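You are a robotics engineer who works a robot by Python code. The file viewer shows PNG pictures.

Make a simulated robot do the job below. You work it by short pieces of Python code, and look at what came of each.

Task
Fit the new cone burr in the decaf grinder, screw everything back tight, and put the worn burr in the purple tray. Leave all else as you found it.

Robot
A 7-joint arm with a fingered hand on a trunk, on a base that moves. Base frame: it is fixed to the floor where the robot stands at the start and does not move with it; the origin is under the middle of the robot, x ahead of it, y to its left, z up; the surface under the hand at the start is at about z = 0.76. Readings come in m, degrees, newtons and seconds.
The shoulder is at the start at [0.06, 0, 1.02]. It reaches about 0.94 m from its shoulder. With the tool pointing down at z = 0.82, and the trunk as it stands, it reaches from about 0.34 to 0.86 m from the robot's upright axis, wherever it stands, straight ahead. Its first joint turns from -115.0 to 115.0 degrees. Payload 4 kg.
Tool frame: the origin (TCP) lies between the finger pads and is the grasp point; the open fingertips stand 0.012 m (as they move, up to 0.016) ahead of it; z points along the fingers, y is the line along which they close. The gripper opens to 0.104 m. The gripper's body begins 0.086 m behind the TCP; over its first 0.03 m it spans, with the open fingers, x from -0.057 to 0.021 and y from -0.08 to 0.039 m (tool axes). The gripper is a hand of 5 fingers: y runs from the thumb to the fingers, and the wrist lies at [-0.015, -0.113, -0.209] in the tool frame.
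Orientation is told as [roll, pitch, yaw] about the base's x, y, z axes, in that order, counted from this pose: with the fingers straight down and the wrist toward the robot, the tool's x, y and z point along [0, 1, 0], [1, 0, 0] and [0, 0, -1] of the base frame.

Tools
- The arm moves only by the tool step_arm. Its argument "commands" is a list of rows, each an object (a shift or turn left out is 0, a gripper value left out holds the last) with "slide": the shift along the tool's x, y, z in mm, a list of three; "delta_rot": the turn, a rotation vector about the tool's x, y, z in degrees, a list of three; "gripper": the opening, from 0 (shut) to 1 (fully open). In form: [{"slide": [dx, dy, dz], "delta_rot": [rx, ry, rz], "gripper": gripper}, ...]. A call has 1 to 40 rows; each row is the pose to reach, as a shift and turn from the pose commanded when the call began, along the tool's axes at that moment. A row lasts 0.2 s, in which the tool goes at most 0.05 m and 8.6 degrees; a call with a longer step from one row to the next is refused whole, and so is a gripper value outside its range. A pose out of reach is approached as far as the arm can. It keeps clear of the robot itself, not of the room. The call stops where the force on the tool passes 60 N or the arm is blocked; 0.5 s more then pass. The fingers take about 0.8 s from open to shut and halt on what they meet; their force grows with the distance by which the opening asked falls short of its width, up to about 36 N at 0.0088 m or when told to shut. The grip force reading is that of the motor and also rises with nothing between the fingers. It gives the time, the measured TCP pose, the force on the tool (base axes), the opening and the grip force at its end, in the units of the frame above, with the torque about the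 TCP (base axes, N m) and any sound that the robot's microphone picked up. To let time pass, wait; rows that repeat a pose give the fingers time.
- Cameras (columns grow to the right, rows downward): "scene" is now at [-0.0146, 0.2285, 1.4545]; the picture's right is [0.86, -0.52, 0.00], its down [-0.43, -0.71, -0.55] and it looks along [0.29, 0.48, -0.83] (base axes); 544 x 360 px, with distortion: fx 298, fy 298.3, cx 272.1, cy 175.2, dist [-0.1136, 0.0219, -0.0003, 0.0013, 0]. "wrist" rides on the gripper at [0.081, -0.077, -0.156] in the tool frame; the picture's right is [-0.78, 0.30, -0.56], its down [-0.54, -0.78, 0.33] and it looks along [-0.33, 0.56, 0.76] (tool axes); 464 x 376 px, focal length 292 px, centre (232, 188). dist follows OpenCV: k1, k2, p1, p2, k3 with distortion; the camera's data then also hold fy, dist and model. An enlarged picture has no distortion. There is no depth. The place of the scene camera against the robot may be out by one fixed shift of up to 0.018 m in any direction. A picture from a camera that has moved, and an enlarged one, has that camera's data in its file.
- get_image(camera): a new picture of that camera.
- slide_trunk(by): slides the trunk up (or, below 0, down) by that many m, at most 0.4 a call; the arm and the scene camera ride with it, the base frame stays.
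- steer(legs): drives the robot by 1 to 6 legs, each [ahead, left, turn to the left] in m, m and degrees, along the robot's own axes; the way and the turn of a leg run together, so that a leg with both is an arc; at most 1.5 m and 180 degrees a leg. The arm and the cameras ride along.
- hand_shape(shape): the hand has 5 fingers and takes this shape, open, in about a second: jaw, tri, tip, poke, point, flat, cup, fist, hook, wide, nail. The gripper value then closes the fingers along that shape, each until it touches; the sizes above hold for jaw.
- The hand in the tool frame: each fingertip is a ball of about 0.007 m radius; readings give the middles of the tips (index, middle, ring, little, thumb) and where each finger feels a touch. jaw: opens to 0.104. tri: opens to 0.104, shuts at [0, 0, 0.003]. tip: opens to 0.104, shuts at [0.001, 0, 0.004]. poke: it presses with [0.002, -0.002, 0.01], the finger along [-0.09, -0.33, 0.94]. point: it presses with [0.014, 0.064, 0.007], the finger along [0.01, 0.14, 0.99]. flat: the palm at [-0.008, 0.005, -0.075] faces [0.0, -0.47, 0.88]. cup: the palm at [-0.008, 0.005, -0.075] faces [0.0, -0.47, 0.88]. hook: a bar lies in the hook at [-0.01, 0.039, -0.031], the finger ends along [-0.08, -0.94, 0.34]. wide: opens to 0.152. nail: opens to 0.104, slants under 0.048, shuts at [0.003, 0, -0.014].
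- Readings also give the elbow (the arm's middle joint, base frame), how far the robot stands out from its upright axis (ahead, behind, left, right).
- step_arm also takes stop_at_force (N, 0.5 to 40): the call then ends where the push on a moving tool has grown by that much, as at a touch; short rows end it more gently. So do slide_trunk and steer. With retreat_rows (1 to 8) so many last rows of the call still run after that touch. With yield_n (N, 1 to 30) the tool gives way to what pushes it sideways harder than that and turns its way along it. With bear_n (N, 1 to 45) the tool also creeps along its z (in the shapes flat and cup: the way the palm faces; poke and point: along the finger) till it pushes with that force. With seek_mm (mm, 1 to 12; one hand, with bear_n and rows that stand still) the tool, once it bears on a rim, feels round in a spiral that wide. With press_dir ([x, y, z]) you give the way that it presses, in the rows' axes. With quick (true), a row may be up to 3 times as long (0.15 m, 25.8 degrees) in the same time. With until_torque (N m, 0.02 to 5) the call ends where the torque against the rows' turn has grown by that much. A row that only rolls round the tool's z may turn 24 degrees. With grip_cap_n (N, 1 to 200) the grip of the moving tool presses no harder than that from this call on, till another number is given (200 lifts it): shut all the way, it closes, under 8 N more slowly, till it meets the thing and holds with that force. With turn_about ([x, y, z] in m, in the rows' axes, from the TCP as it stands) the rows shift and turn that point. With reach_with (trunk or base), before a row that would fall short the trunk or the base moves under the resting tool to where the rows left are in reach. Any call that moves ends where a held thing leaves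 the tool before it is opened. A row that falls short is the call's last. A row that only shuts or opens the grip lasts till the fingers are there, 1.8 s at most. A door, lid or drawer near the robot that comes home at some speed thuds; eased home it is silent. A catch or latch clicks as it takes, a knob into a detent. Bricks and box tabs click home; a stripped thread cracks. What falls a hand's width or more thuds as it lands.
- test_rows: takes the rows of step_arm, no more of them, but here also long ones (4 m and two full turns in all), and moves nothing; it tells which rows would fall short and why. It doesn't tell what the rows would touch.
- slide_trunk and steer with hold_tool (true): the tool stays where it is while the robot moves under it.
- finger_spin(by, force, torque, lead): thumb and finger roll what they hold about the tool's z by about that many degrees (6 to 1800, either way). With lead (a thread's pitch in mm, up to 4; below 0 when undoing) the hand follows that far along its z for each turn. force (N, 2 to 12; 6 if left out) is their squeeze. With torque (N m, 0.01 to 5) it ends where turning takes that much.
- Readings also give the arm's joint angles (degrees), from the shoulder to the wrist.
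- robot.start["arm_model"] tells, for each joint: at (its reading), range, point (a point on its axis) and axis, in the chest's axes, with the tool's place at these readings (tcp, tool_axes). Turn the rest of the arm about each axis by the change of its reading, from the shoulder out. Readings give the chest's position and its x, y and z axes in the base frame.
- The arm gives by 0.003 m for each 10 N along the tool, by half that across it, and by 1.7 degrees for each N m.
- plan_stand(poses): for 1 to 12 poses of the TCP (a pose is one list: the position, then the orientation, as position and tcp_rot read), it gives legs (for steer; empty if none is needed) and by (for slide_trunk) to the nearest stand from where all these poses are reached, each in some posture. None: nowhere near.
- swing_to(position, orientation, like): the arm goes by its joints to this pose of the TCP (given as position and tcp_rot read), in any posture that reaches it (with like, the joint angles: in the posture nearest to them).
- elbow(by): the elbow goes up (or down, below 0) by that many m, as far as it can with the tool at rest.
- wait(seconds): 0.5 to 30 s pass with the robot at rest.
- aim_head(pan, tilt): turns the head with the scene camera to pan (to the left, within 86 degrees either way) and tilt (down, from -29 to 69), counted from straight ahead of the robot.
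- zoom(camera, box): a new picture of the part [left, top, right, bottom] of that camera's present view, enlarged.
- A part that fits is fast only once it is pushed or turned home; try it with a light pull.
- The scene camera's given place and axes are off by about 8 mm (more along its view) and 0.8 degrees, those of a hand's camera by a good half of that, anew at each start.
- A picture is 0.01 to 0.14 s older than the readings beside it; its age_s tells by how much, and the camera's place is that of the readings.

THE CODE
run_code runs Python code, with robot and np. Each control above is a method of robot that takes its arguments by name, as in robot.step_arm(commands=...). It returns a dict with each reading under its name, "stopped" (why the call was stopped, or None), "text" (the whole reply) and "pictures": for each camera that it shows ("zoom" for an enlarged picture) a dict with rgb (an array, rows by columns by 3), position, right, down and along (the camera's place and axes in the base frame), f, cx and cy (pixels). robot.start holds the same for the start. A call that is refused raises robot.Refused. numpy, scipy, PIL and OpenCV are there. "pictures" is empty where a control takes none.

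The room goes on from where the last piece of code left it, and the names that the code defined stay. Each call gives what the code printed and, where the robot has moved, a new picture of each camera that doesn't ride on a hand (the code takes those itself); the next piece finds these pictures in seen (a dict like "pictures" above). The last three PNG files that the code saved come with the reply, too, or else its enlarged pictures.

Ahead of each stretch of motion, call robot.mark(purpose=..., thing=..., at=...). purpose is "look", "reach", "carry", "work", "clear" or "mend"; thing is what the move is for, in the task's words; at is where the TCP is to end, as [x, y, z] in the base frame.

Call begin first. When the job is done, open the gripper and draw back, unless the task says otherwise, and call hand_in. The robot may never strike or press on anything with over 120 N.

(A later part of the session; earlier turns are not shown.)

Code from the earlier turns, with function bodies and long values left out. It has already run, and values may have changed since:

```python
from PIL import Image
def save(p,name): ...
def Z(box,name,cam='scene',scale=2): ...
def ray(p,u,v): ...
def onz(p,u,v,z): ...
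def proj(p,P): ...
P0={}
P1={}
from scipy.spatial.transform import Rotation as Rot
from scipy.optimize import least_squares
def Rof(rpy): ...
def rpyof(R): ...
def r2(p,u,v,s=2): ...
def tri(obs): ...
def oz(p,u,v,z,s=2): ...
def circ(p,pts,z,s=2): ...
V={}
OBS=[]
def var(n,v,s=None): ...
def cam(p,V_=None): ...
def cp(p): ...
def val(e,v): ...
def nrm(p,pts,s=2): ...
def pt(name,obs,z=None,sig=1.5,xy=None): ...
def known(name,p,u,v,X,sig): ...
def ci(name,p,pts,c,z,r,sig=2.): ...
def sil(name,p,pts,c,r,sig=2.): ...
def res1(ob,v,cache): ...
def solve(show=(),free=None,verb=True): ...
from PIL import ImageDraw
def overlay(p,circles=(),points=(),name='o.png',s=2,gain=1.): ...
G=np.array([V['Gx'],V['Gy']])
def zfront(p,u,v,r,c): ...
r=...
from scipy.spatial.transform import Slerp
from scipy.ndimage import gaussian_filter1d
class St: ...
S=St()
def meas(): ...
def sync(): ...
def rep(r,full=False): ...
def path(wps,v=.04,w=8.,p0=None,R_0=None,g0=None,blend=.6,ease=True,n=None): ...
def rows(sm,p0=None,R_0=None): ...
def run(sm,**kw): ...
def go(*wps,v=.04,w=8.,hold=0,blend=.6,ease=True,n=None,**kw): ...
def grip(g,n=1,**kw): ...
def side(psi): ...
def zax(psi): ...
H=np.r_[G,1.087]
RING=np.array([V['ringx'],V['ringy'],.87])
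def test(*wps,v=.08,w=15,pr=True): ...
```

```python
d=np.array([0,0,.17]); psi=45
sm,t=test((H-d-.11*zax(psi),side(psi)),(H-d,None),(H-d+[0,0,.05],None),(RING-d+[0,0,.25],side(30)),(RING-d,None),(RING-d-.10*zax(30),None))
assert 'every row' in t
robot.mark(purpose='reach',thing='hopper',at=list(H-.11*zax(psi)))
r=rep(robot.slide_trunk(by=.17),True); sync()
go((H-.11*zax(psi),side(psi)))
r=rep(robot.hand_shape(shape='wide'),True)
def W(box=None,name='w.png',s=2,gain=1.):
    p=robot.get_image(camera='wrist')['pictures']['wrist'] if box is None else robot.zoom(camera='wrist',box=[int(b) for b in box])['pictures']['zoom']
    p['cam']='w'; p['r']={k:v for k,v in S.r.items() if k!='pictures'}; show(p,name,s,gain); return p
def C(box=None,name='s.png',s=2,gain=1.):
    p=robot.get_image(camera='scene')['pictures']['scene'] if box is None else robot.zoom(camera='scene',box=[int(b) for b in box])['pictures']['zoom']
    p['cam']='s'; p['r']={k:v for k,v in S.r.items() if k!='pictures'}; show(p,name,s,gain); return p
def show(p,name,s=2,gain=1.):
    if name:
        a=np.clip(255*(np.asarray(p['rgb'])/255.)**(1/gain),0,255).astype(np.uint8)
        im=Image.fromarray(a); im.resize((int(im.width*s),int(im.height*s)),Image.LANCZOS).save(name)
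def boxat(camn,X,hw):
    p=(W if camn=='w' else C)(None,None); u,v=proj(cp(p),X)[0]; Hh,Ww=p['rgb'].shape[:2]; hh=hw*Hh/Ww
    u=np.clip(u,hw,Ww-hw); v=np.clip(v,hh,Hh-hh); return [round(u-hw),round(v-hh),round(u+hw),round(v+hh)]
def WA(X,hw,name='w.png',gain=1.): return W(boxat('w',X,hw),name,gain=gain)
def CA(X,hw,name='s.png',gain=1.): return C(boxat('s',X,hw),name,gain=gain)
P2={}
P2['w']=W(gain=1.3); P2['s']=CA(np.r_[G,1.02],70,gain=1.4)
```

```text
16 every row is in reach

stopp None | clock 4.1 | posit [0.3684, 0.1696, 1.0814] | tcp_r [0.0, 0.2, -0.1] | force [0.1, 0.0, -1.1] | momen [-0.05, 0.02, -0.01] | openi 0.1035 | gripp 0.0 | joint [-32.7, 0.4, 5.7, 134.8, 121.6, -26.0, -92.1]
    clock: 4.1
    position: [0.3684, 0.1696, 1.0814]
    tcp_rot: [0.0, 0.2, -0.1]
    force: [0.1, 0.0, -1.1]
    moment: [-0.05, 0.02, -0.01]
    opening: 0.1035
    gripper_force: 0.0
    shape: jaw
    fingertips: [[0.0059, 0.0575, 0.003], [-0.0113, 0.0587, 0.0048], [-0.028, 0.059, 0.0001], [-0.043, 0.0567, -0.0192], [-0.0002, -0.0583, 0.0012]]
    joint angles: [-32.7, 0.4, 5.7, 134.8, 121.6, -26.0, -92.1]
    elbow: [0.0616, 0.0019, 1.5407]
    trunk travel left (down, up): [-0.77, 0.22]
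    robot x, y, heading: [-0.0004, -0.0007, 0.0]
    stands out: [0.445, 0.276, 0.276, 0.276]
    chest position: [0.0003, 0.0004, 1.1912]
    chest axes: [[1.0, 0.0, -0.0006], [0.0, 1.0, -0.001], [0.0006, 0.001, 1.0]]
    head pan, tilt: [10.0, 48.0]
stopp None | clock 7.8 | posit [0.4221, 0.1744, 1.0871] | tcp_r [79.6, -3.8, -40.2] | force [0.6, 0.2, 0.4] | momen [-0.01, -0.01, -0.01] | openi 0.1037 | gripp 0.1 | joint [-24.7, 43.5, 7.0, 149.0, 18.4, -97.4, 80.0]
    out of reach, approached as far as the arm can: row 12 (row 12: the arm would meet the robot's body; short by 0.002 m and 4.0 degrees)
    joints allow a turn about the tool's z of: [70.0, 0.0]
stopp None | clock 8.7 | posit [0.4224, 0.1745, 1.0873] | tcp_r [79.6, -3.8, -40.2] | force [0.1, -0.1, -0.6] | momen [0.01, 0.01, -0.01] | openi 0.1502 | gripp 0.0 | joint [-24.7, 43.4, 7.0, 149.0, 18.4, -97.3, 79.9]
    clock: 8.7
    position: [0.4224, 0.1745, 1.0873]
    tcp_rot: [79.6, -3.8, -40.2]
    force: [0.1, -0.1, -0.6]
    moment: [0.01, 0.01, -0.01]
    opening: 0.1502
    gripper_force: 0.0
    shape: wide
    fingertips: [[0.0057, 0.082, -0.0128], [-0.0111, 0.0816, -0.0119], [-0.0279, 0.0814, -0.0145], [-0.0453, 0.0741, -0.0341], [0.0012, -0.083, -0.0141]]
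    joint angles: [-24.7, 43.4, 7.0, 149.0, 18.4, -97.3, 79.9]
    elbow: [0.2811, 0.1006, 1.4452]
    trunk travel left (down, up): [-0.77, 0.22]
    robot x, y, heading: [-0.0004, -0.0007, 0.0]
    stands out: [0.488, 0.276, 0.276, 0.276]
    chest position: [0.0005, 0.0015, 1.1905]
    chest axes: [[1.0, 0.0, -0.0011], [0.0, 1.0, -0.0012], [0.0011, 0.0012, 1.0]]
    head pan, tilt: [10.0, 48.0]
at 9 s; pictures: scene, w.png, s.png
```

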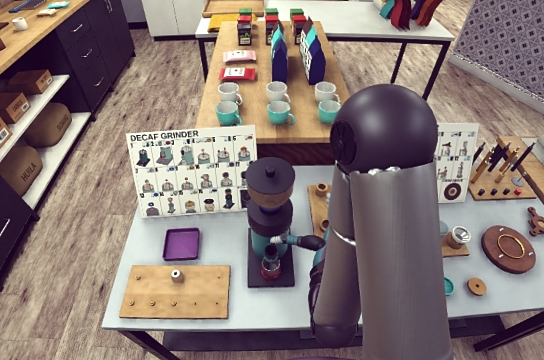

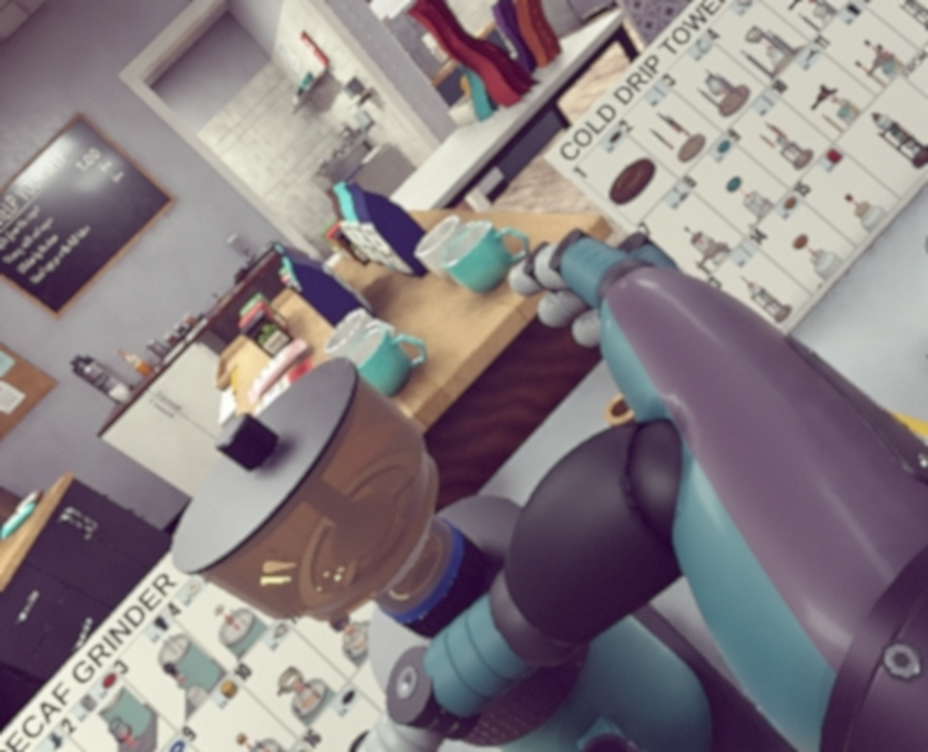

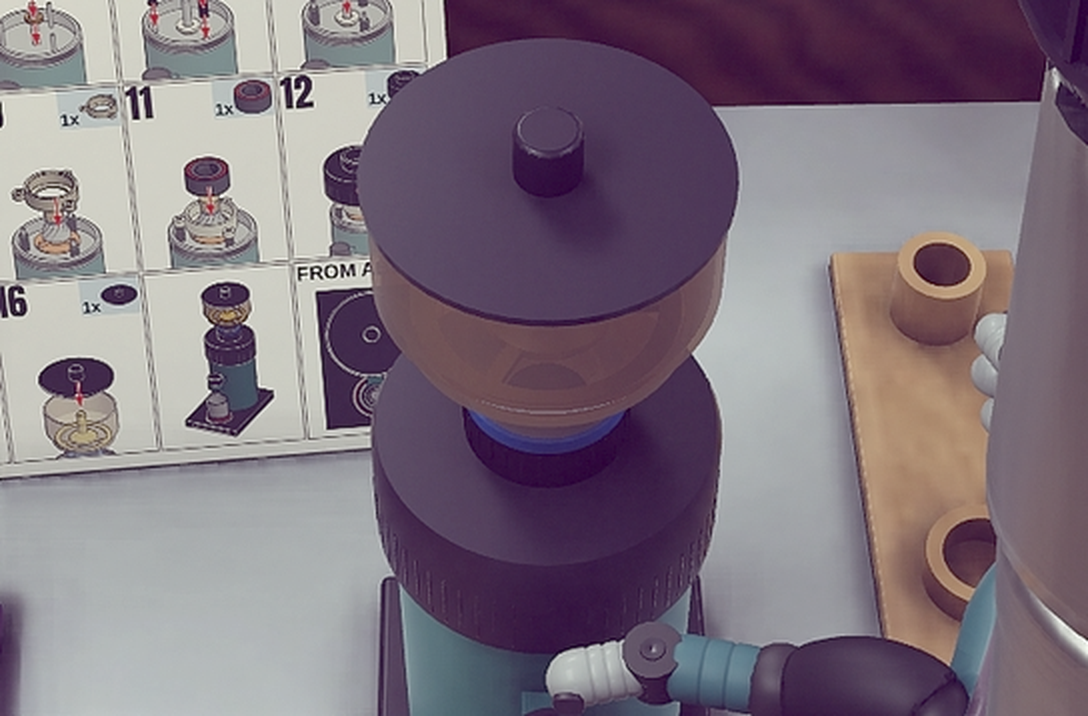

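```python
def run(sm,**kw):
    for i in range(0,len(sm),40):
        c=sm[i:i+40]; r=robot.step_arm(commands=rows(c),**kw); rep(r); S.g=c[-1][2]
        short='out of reach' in r['text']
        if r['stopped'] or short or any(k in kw for k in('bear_n','yield_n')): sync()
        else: S.p,S.R=c[-1][0],c[-1][1]
        if r['stopped'] or short: break
    return r
sync()
P2['wh']=W([75,165,265,325],'w.png',gain=1.5)
P2['sb']=C([115,220,305,335],'s.png',gain=1.2)
print(S.r.keys())
```

```text
dict_keys(['stopped', 'text', 'clock', 'position', 'tcp_rot', 'force', 'moment', 'opening', 'gripper_force', 'shape', 'fingertips', 'joint angles', 'elbow', 'trunk travel left (down, up)', 'robot x, y, heading', 'stands out', 'chest position', 'chest axes', 'head pan, tilt', 'pictures'])
at 9 s; pictures: w.png, s.png
```

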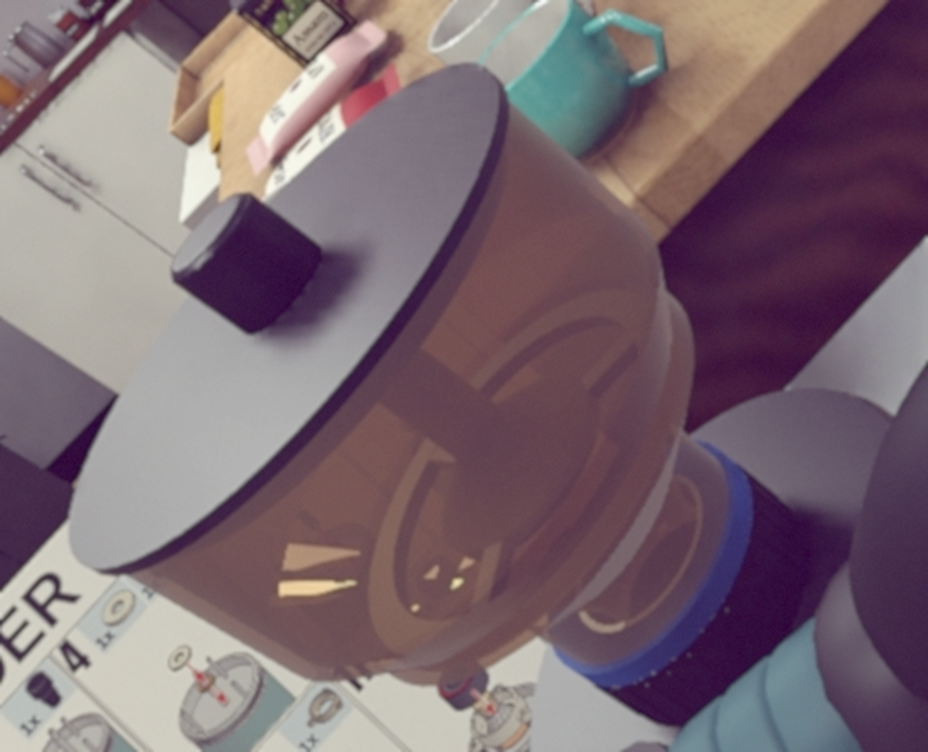

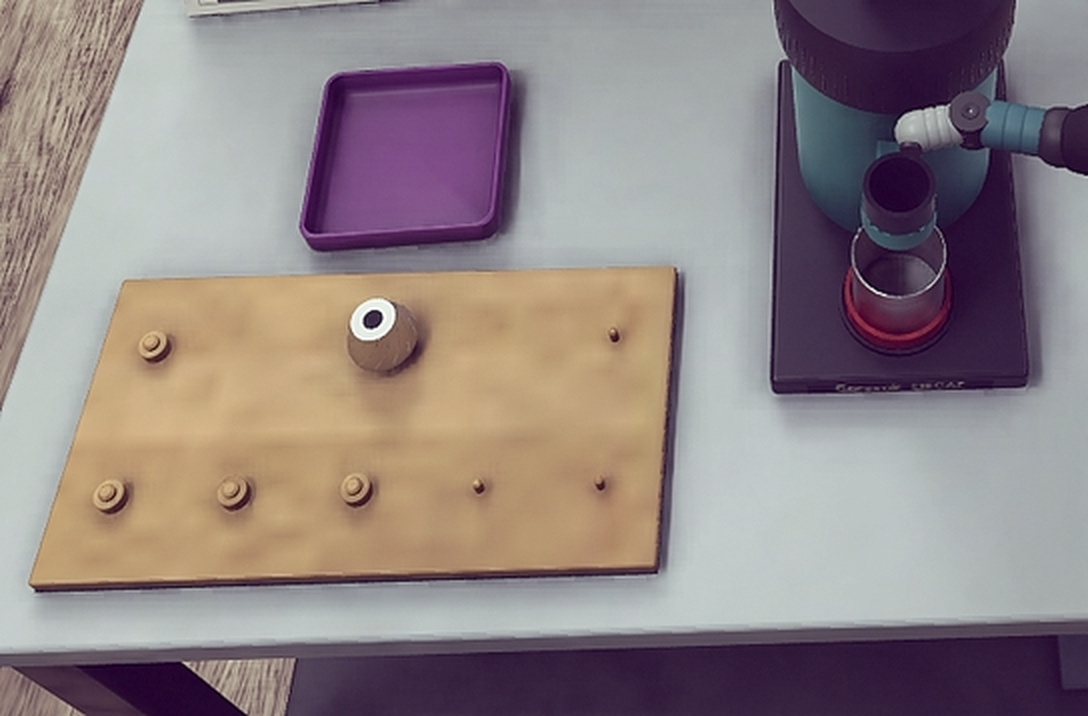

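```python
def add(name,p,u,v,z=None,sig=1.5,xy=None):
    OBS.append(dict(k='p',n=name,p=p,d=nrm(p,(u,v))[0],X=(*(xy or (name+'x',name+'y')),z or name+'z'),s=sig/2/p['f']))
p=P2['sb']
for n,u,v in [('b1',30,583),('b2',124,281),('b3',676,267),('b4',657,567)]: add(n,p,u,v,'zb',2.5)
for n,u,v in [('g1',151,342),('g2',107,492),('g3',231,489),('g4',354,486)]: add(n,p,u,v,'zpeg')
for n,u,v in [('p1',477,483),('p2',599,480),('p3',613,331)]: add(n,p,u,v,'zpin')
add('nb',p,373,319); add('fl',p,773,381,'zbase',3); add('bl',p,781,62,'zbase',3)
ci('cup',p,[(851,258),(899,297),(946,260),(862,283),(936,283)],'cup','zcup','rcup')
p=P2['s']
ci('lid',p,[(358,178),(548,38),(739,180),(549,319)],'G','zlid','rlid')
add('knob',p,548,129,'zknob',2,('Gx','Gy')); add('tube',p,942,264)
ci('ct',p,[(377,430),(547,565),(716,430)],'G','zct','rct',3)
ci('cb',p,[(400,582),(545,654),(692,582)],'G','zcb','rcb',3)
ci('ring',p,[(925,550),(985,503)],'ring','zring','rringo',3)
ci('ring',p,[(943,550),(985,518)],'ring','zring','rringi',3)
p=P2['wh']
ci('lid',p,[(69,525),(100,432),(150,360),(280,200),(400,93),(470,64),(503,100),(450,232),(340,388),(200,520),(110,568)],'G','zlid','rlid',3)
add('knob',p,211,235,'zknob',3,('Gx','Gy'))
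sil('hop',p,[(540,129),(640,218),(140,592),(280,667)],'G','rhop',3)
ci('seal',p,[(715,445),(746,510),(700,615),(615,678),(565,667)],'G','zseal','rseal',5)
R=Rof(S.r['tcp_rot']); tips=np.array(S.r['fingertips'])@R.T+S.r['position']
print(proj(cp(P2['s']),tips)*2)
sd=solve(show=('s','w','z','r','G','nb'))
G=np.array([V['Gx'],V['Gy']])
overlay(p,[(*G,V['zlid'],V['rlid']),(*G,1.065,V['rhop'],'red'),(*G,1.04,.045,'yellow'),(*G,V['zseal'],V['rseal'],'cyan'),(*G,V['zct'],V['rct'])],gain=1.5,name='o1.png')
overlay(P2['s'],[(*G,V['zlid'],V['rlid']),(*G,V['zct'],V['rct'])],tips,gain=1.5,name='o2.png')
```

```text
[[ 996.3765  339.1953]
 [ 994.926   376.943 ]
 [1002.5153  419.0039]
 [1035.5952  504.0429]
 [ 571.4554  683.7662]]
cost 37.8 bad [('fl', 's', 2.0)]
st0=-0.0017(1.2)  sr0=0.0081(1.4)  ss0=0.0012(1.8)  wt0=0.0003(0.9)  wr0=0.0042(3.6)  st1=0.0014(3.6)  sr1=0.0024(3.4)  ss1=-0.0040(2.5)  wt1=0.0017(1.0)  wr1=0.0030(3.6)  st2=0.0060(4.5)  sr2=-0.0085(3.7)  ss2=-0.0033(5.7)  wt2=-0.0037(1.4)  wr2=0.0006(3.2)  zb=0.7709(3.1)  zt=0.7600(2.0)  zbase=0.7748(3.2)  zpeg=0.7807(3.3)  zpin=0.7771(3.7)  nbx=0.3473(2.8)  nby=0.5055(2.2)  nbz=0.8062(4.0)  Gx=0.5094(1.4)  Gy=0.2545(0.7)  zcb=0.9295(1.2)  rcb=0.0623(0.6)  zct=0.9816(0.9)  rct=0.0590(0.4)  zlid=1.1122(0.7)  rlid=0.0589(0.3)  rbody=0.0554(0.3)  zcup=0.8379(2.9)  rcup=0.0246(0.3)  zknob=1.1309(0.8)  zseal=1.0060(1.2)  rseal=0.0293(0.5)  rhop=0.0570(0.3)  ringx=0.6148(3.1)  ringy=0.0783(1.1)  zring=0.7880(3.5)  rringo=0.0263(0.4)  rringi=0.0188(0.4)
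at 9 s; pictures: o1.png, o2.png
```

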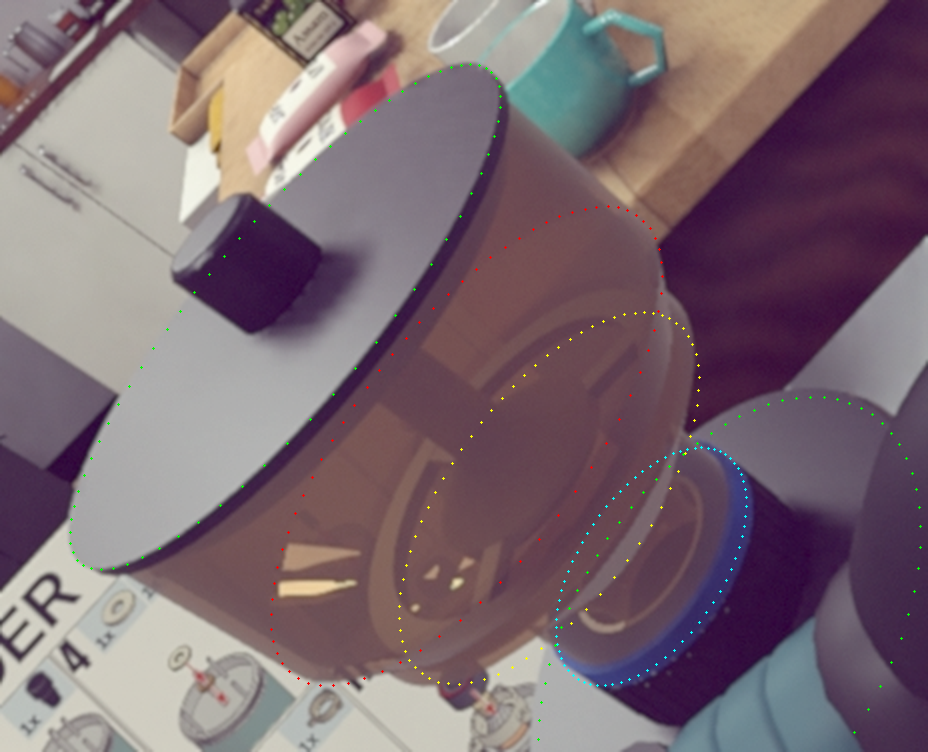

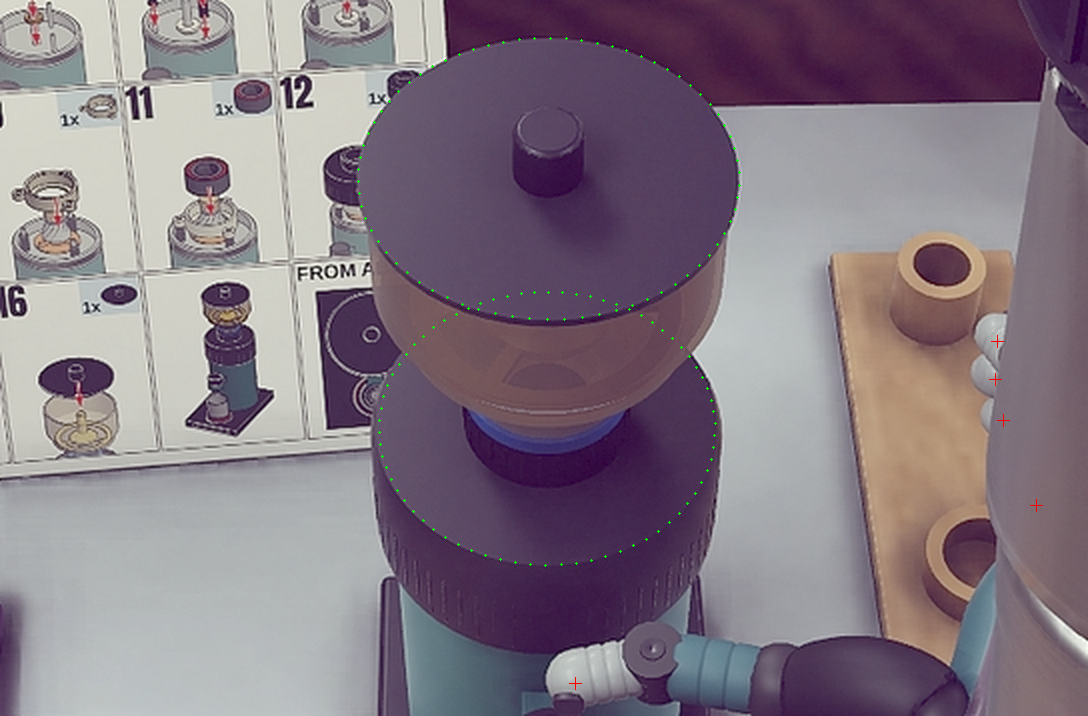

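```python
psi=48; H=np.r_[G,1.090]
wps=[(H-.06*zax(psi),side(psi)),(H,None)]
sm,t=test(*wps,v=.03,w=6); assert 'every row' in t
robot.mark(purpose='reach',thing='hopper',at=list(H))
go(*wps,v=.025,w=6)
P3={}
P3['w']=W(gain=1.3); P3['s']=CA(np.r_[G,1.06],70,gain=1.4)
print(S.r['fingertips'])
```

```text
4 every row is in reach

stopp None | clock 10.5 | posit [0.5103, 0.2561, 1.0902] | tcp_r [90.0, 0.1, -42.0] | force [-0.1, 0.3, -0.4] | momen [0.01, 0.01, 0.01] | openi 0.1515 | gripp 0.1 | joint [-25.7, 48.8, 12.5, 127.9, 22.7, -90.1, 79.8]
    joints allow a turn about the tool's z of: [200.0, -100.0]
[[0.0054, 0.0828, -0.0141], [-0.0114, 0.0833, -0.0131], [-0.0283, 0.0832, -0.0164], [-0.0446, 0.0761, -0.0363], [-0.0004, -0.0835, -0.0147]]
at 11 s; pictures: scene, w.png, s.png
```

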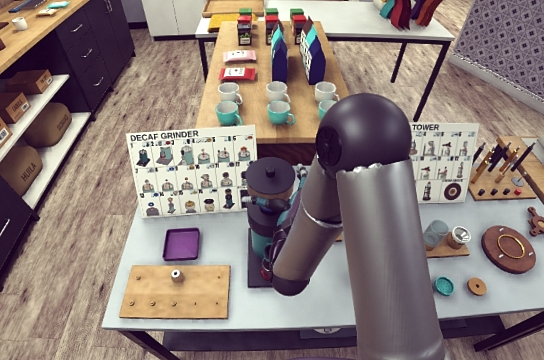

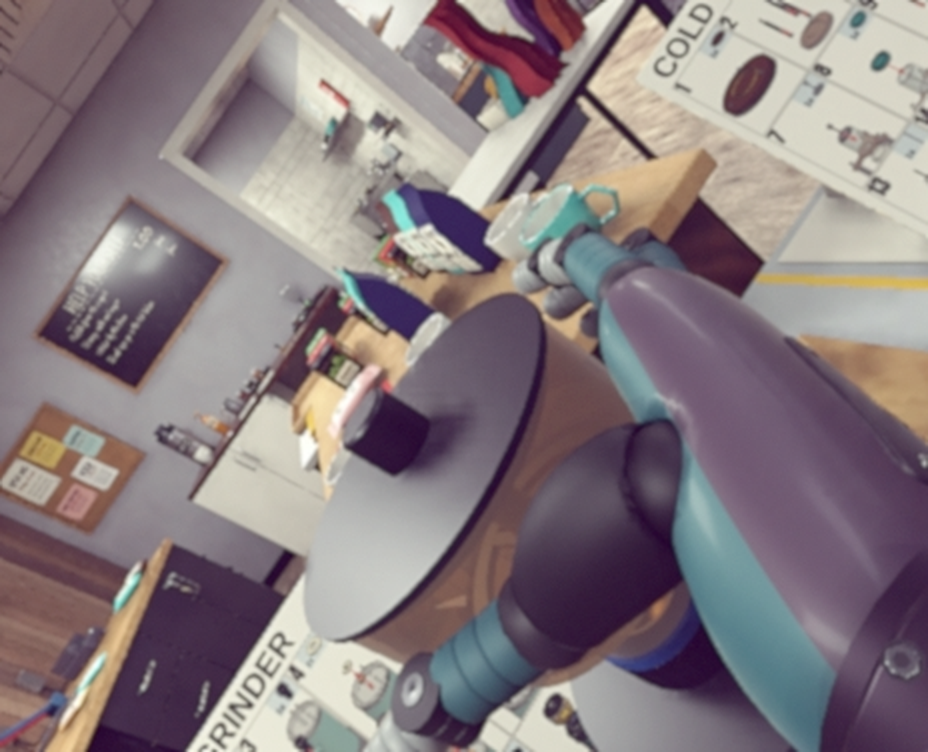

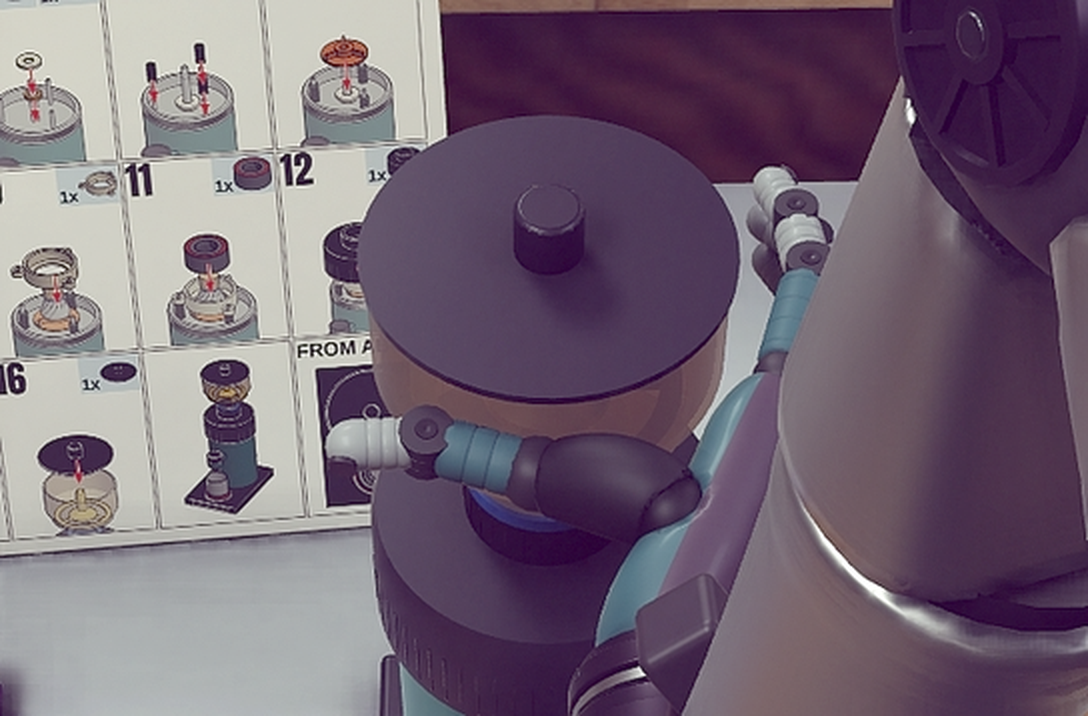

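```python
r=grip(0,grip_cap_n=24)
print(r['fingertips'])
P3['w2']=W(gain=1.3); P3['s2']=CA(np.r_[G,1.06],70,gain=1.4)
```

```text
stopp None | clock 12.3 | posit [0.5105, 0.2562, 1.0904] | tcp_r [90.0, -0.1, -42.2] | force [0.1, -0.9, 1.3] | momen [-0.02, 0.03, -0.02] | openi 0.1306 | gripp 20.8 | joint [-25.7, 48.8, 12.6, 127.9, 22.8, -90.1, 79.7]
    mean force: [-0.19, -0.07, 0.28]
    touch: [[0.007, 0.0525, -0.0138], [-0.011, 0.0533, 0.0043], [-0.0247, 0.0542, -0.0001], -, [-0.001, -0.0512, -0.0311]]
    joints allow a turn about the tool's z of: [200.0, -100.0]
[[0.0064, 0.0632, -0.0004], [-0.0107, 0.0595, 0.0041], [-0.0278, 0.0587, -0.0009], [-0.0425, 0.0561, -0.0181], [-0.0004, -0.0835, -0.0147]]
at 12 s; pictures: scene, w.png, s.png
```

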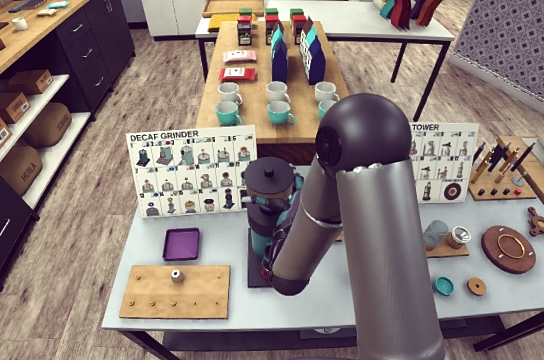

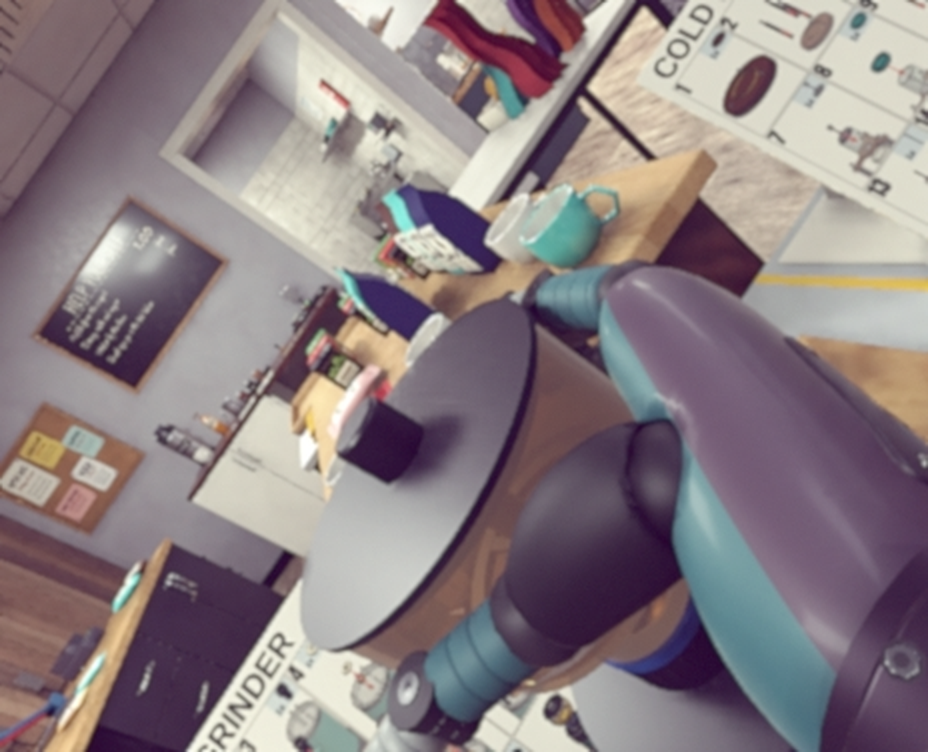

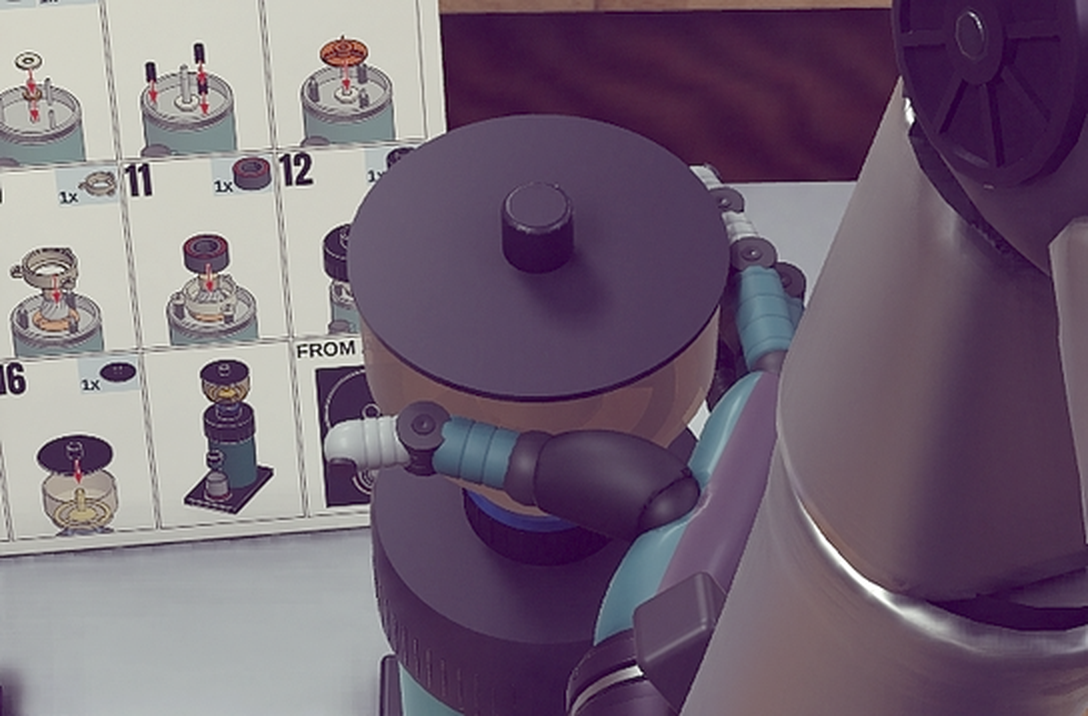

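```python
robot.mark(purpose='work',thing='hopper',at=list(H+[0,0,.04]))
r=go((S.p+[0,0,.035],None),v=.004,ease=False,stop_at_force=14)
print(r['fingertips'])
P3['w3']=W(gain=1.3); P3['s3']=CA(np.r_[G,1.06],70,gain=1.4)
```

```text
stopp None | clock 14.6 | posit [0.5093, 0.2534, 1.1268] | tcp_r [89.9, 0.1, -42.0] | force [0.1, 0.2, -3.0] | momen [0.01, -0.02, 0.01] | openi 0.1047 | gripp 24.3 | joint [-24.7, 41.3, 13.8, 130.4, 24.0, -85.4, 78.0]
    touch: [[0.0063, 0.0495, -0.0123], [-0.0113, 0.0512, 0.004], [-0.0266, 0.0515, 0.0012], -, [0.001, -0.061, -0.0069]]
    joints allow a turn about the tool's z of: [210.0, -110.0]
[[0.0072, 0.0546, 0.0036], [-0.0111, 0.0546, 0.0042], [-0.0276, 0.0541, 0.0012], [-0.0436, 0.0587, -0.0199], [0.0019, -0.0669, -0.0024]]
at 15 s; pictures: scene, w.png, s.png
```

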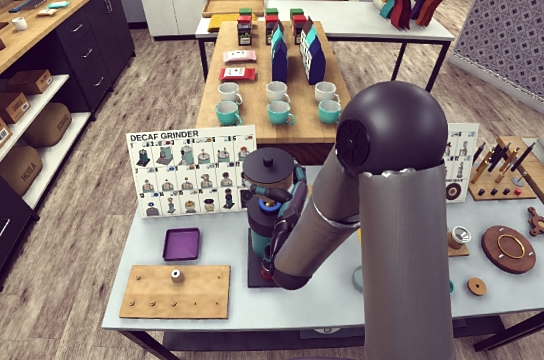

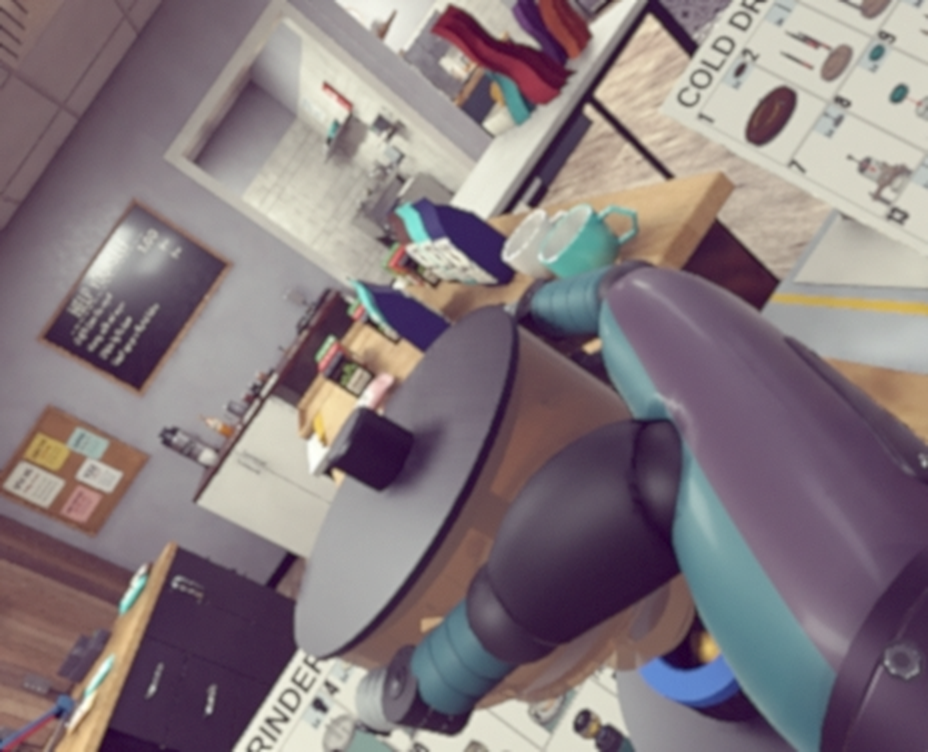

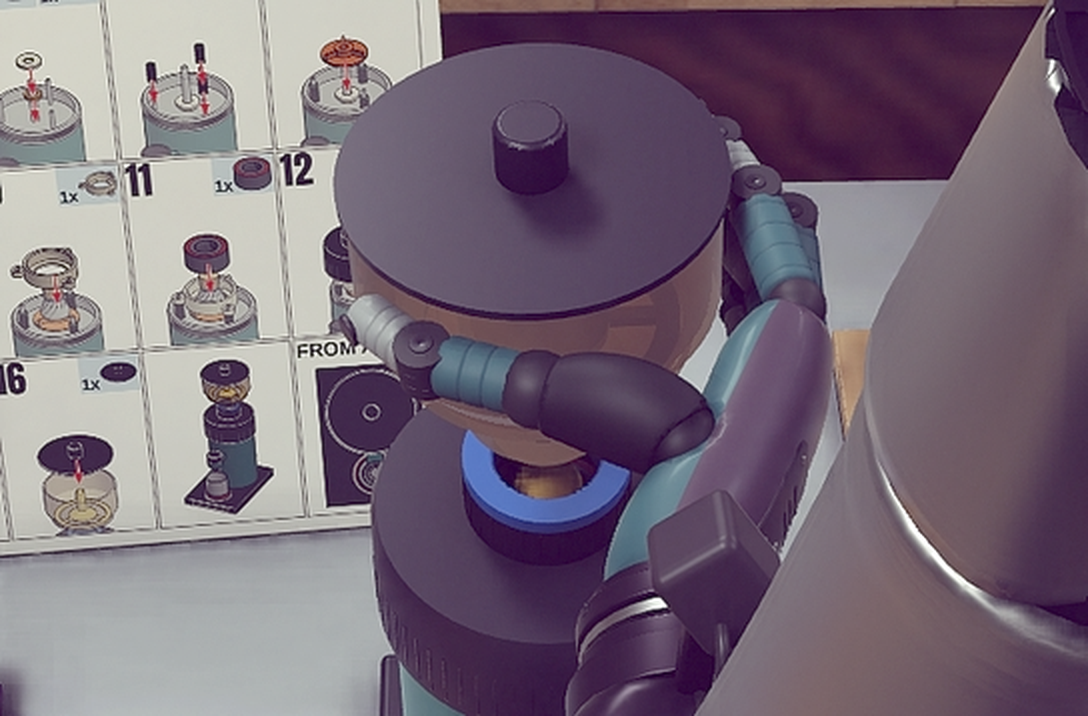

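```python
P3['wl']=W([130,140,365,345],'w.png',gain=1.5)
P3['wsp']=W([290,275,400,364],'w2.png',gain=1.6)
P3['ssp']=CA(np.r_[G,1.02],30,'s.png',gain=1.6)
```

```text
at 15 s; pictures: w.png, w2.png, s.png
```

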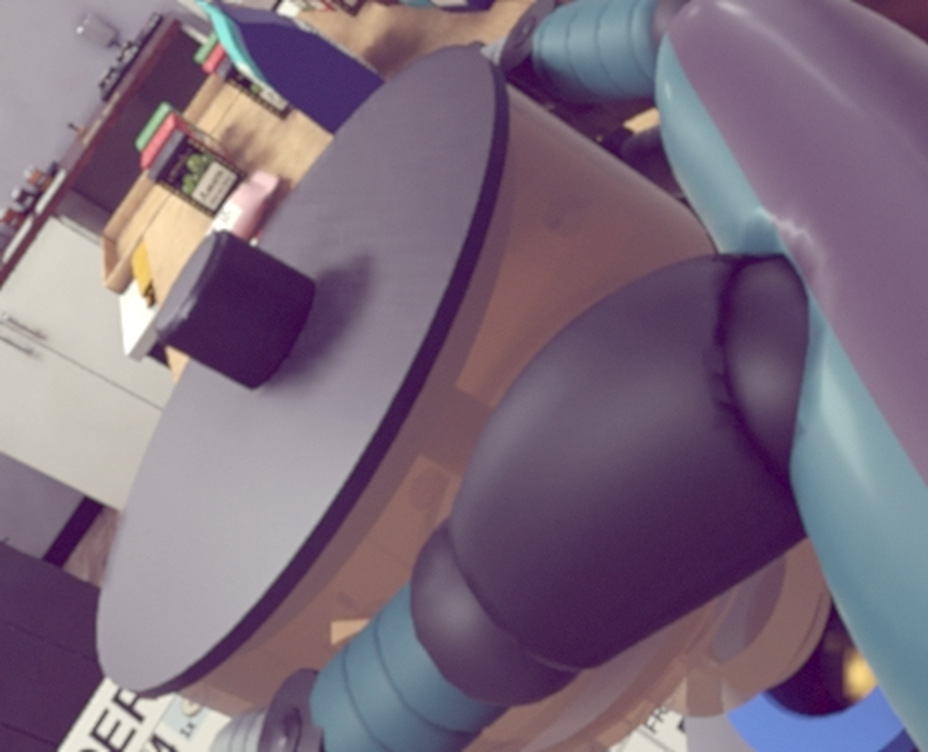

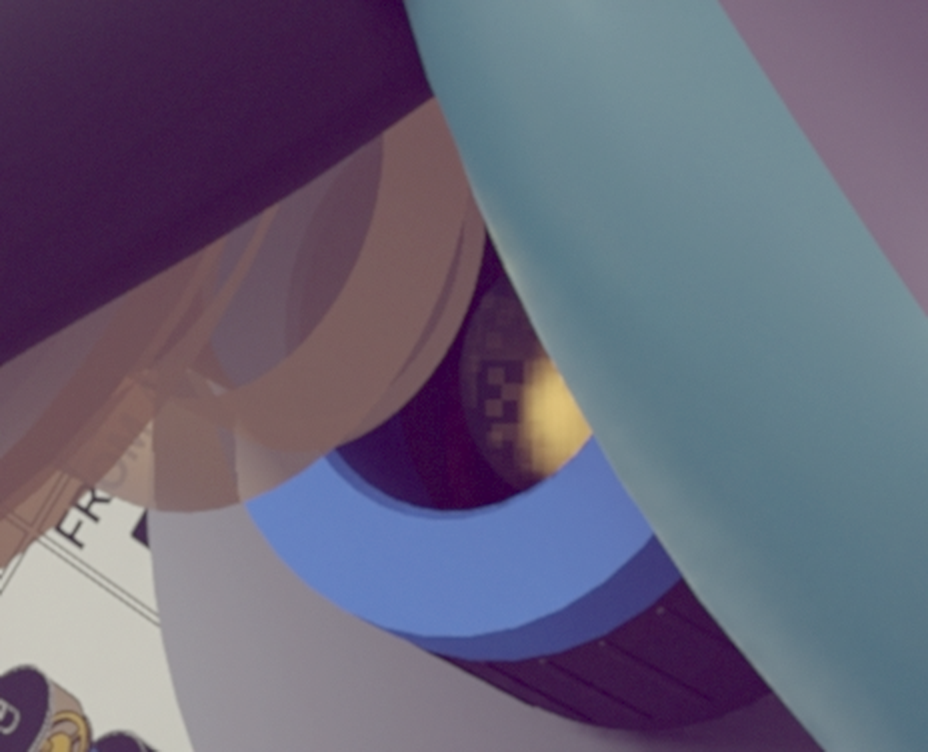

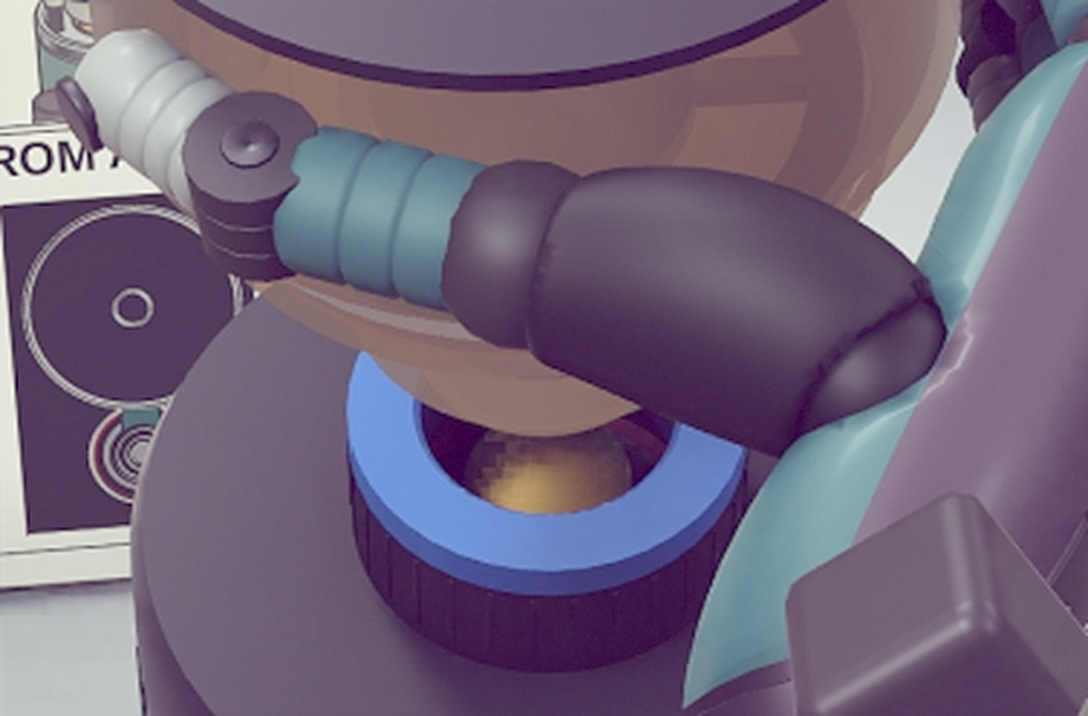

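```python
def axR(a,b): return Rot.from_rotvec([a,b,0]).as_matrix()
def circres(p,pts,c,n,r,sig=2.):
    o,Rc=cam(p); D=nrm(p,pts)@Rc.T
    t=((c-o)@n)/(D@n); Q=o+D*t[:,None]; e=Q-c; L=np.linalg.norm(e,axis=1); e/=L[:,None]
    m=np.cross(np.cross(n,e),D); m/=np.linalg.norm(m,axis=1)[:,None]
    return (L-r)*np.abs((m*e).sum(1))/t*p['f']*2/sig
def silres(p,pts,c,n,r,sig=2.):
    o,Rc=cam(p); D=nrm(p,pts)@Rc.T; m=np.cross(D,n); m/=np.linalg.norm(m,axis=1)[:,None]
    return (np.abs(m@(c-o))-r)/((c-o)@Rc[:,2])*p['f']*2/sig
def ptres(p,uv,X,sig=2.):
    o,Rc=cam(p); q=(X-o)@Rc; return (q[:2]/q[2]-nrm(p,uv)[0,:2])*p['f']*2/sig
def fitrev(obs,c0,extra={},tilt=.3,pri={}):
    """obs: (kind,p,pts,h,r[,sig]); h,r numbers or names in extra"""
    names=list(extra)
    def f(x):
        c=x[:3]; n=axR(*x[3:5])[:,2]; e=dict(zip(names,x[5:])); out=[]
        for ob in obs:
            k,p,pts,h,r=ob[:5]; sg=ob[5] if len(ob)>5 else 2.; h=val(h,e); r=val(r,e)
            out.append(circres(p,pts,c+h*n,n,r,sg) if k=='c' else silres(p,pts,c,n,r,sg) if k=='s' else ptres(p,pts,c+h*n,sg))
        e.update(x=c[0],y=c[1],z=c[2])
        return np.concatenate(out+[x[3:5]/tilt]+[[(e[k]-m)/s for k,(m,s) in pri.items()]])
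    s=least_squares(f,np.r_[c0,0,0,[extra[k] for k in names]],x_scale=.001,loss='soft_l1',f_scale=2)
    x=s.x; sdv=np.sqrt(np.abs(np.diag(np.linalg.pinv(s.jac.T@s.jac)))); n=axR(*x[3:5])[:,2]
    print('c',x[:3],'sd',sdv[:3]*1000,'n',n,'tilt',round(np.degrees(np.arccos(n[2])),2),'sd',np.degrees(sdv[3:5]),{k:round(float(a),4) for k,a in zip(names,x[5:])},'rms',round(np.sqrt(np.mean(s.fun**2)),2))
    return x[:3],n,dict(zip(names,x[5:]))
def overrev(p,c,n,prof,name='o.png',gain=1.4,s=2,points=()):
    a=np.clip(255*(np.asarray(p['rgb'])/255.)**(1/gain),0,255).astype(np.uint8)
    im=Image.fromarray(a); im=im.resize((int(im.width*s),int(im.height*s)),Image.LANCZOS); d=ImageDraw.Draw(im); q=cp(p)
    e1=np.cross(n,[0,1,0]); e1/=np.linalg.norm(e1); e2=np.cross(n,e1); t=np.linspace(0,2*np.pi,72,endpoint=False)[:,None]
    for i,(h,r) in enumerate(prof):
        for u,v in (proj(q,c+h*n+r*(np.cos(t)*e1+np.sin(t)*e2))+.5)*s-.5: d.ellipse([u-1,v-1,u+1,v+1],fill=['lime','red','yellow','cyan','white'][i%5])
    for X in points:
        u,v=((proj(q,X)+.5)*s-.5)[0]; d.line([u-6,v,u+6,v],fill='red'); d.line([u,v-6,u,v+6],fill='red')
    im.save(name)
obs=[('c',P3['wl'],[(96,630),(122,512),(175,385),(333,135),(385,83),(465,44),(494,120),(462,250),(380,425),(270,590),(135,691)],0,V['rlid'],3),
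     ('c',P3['s3'],[(335,176),(532,43),(730,176),(533,313)],0,V['rlid']),
     ('p',P3['s3'],(529,121),.0187,0),('p',P3['wl'],(188,285),.0187,0,5),
     ('s',P3['wl'],[(560,117),(690,205)],0,V['rhop'],3)]
c,n,e=fitrev(obs,np.r_[G,1.149])
Tp,TR=meas(); print('lid in tool',TR.T@(c-Tp),TR.T@n)
prof=[(0,V['rlid']),(-.047,.057),(-.106,.025),(-.118,.018)]
overrev(P3['wsp'],c,n,prof,'o1.png'); overrev(P3['ssp'],c,n,prof,'o2.png'); overrev(P3['wl'],c,n,prof,'o3.png')
```

```text
c [0.5074 0.2589 1.1488] sd [0.6203 0.2603 0.3023] n [0.0377 0.0527 0.9979] tilt 3.71 sd [0.2479 0.2478] {} rms 0.71
lid in tool [ 0.022  -0.0051  0.0028] [ 0.998  -0.009   0.0626]
at 15 s; pictures: o1.png, o2.png, o3.png
```

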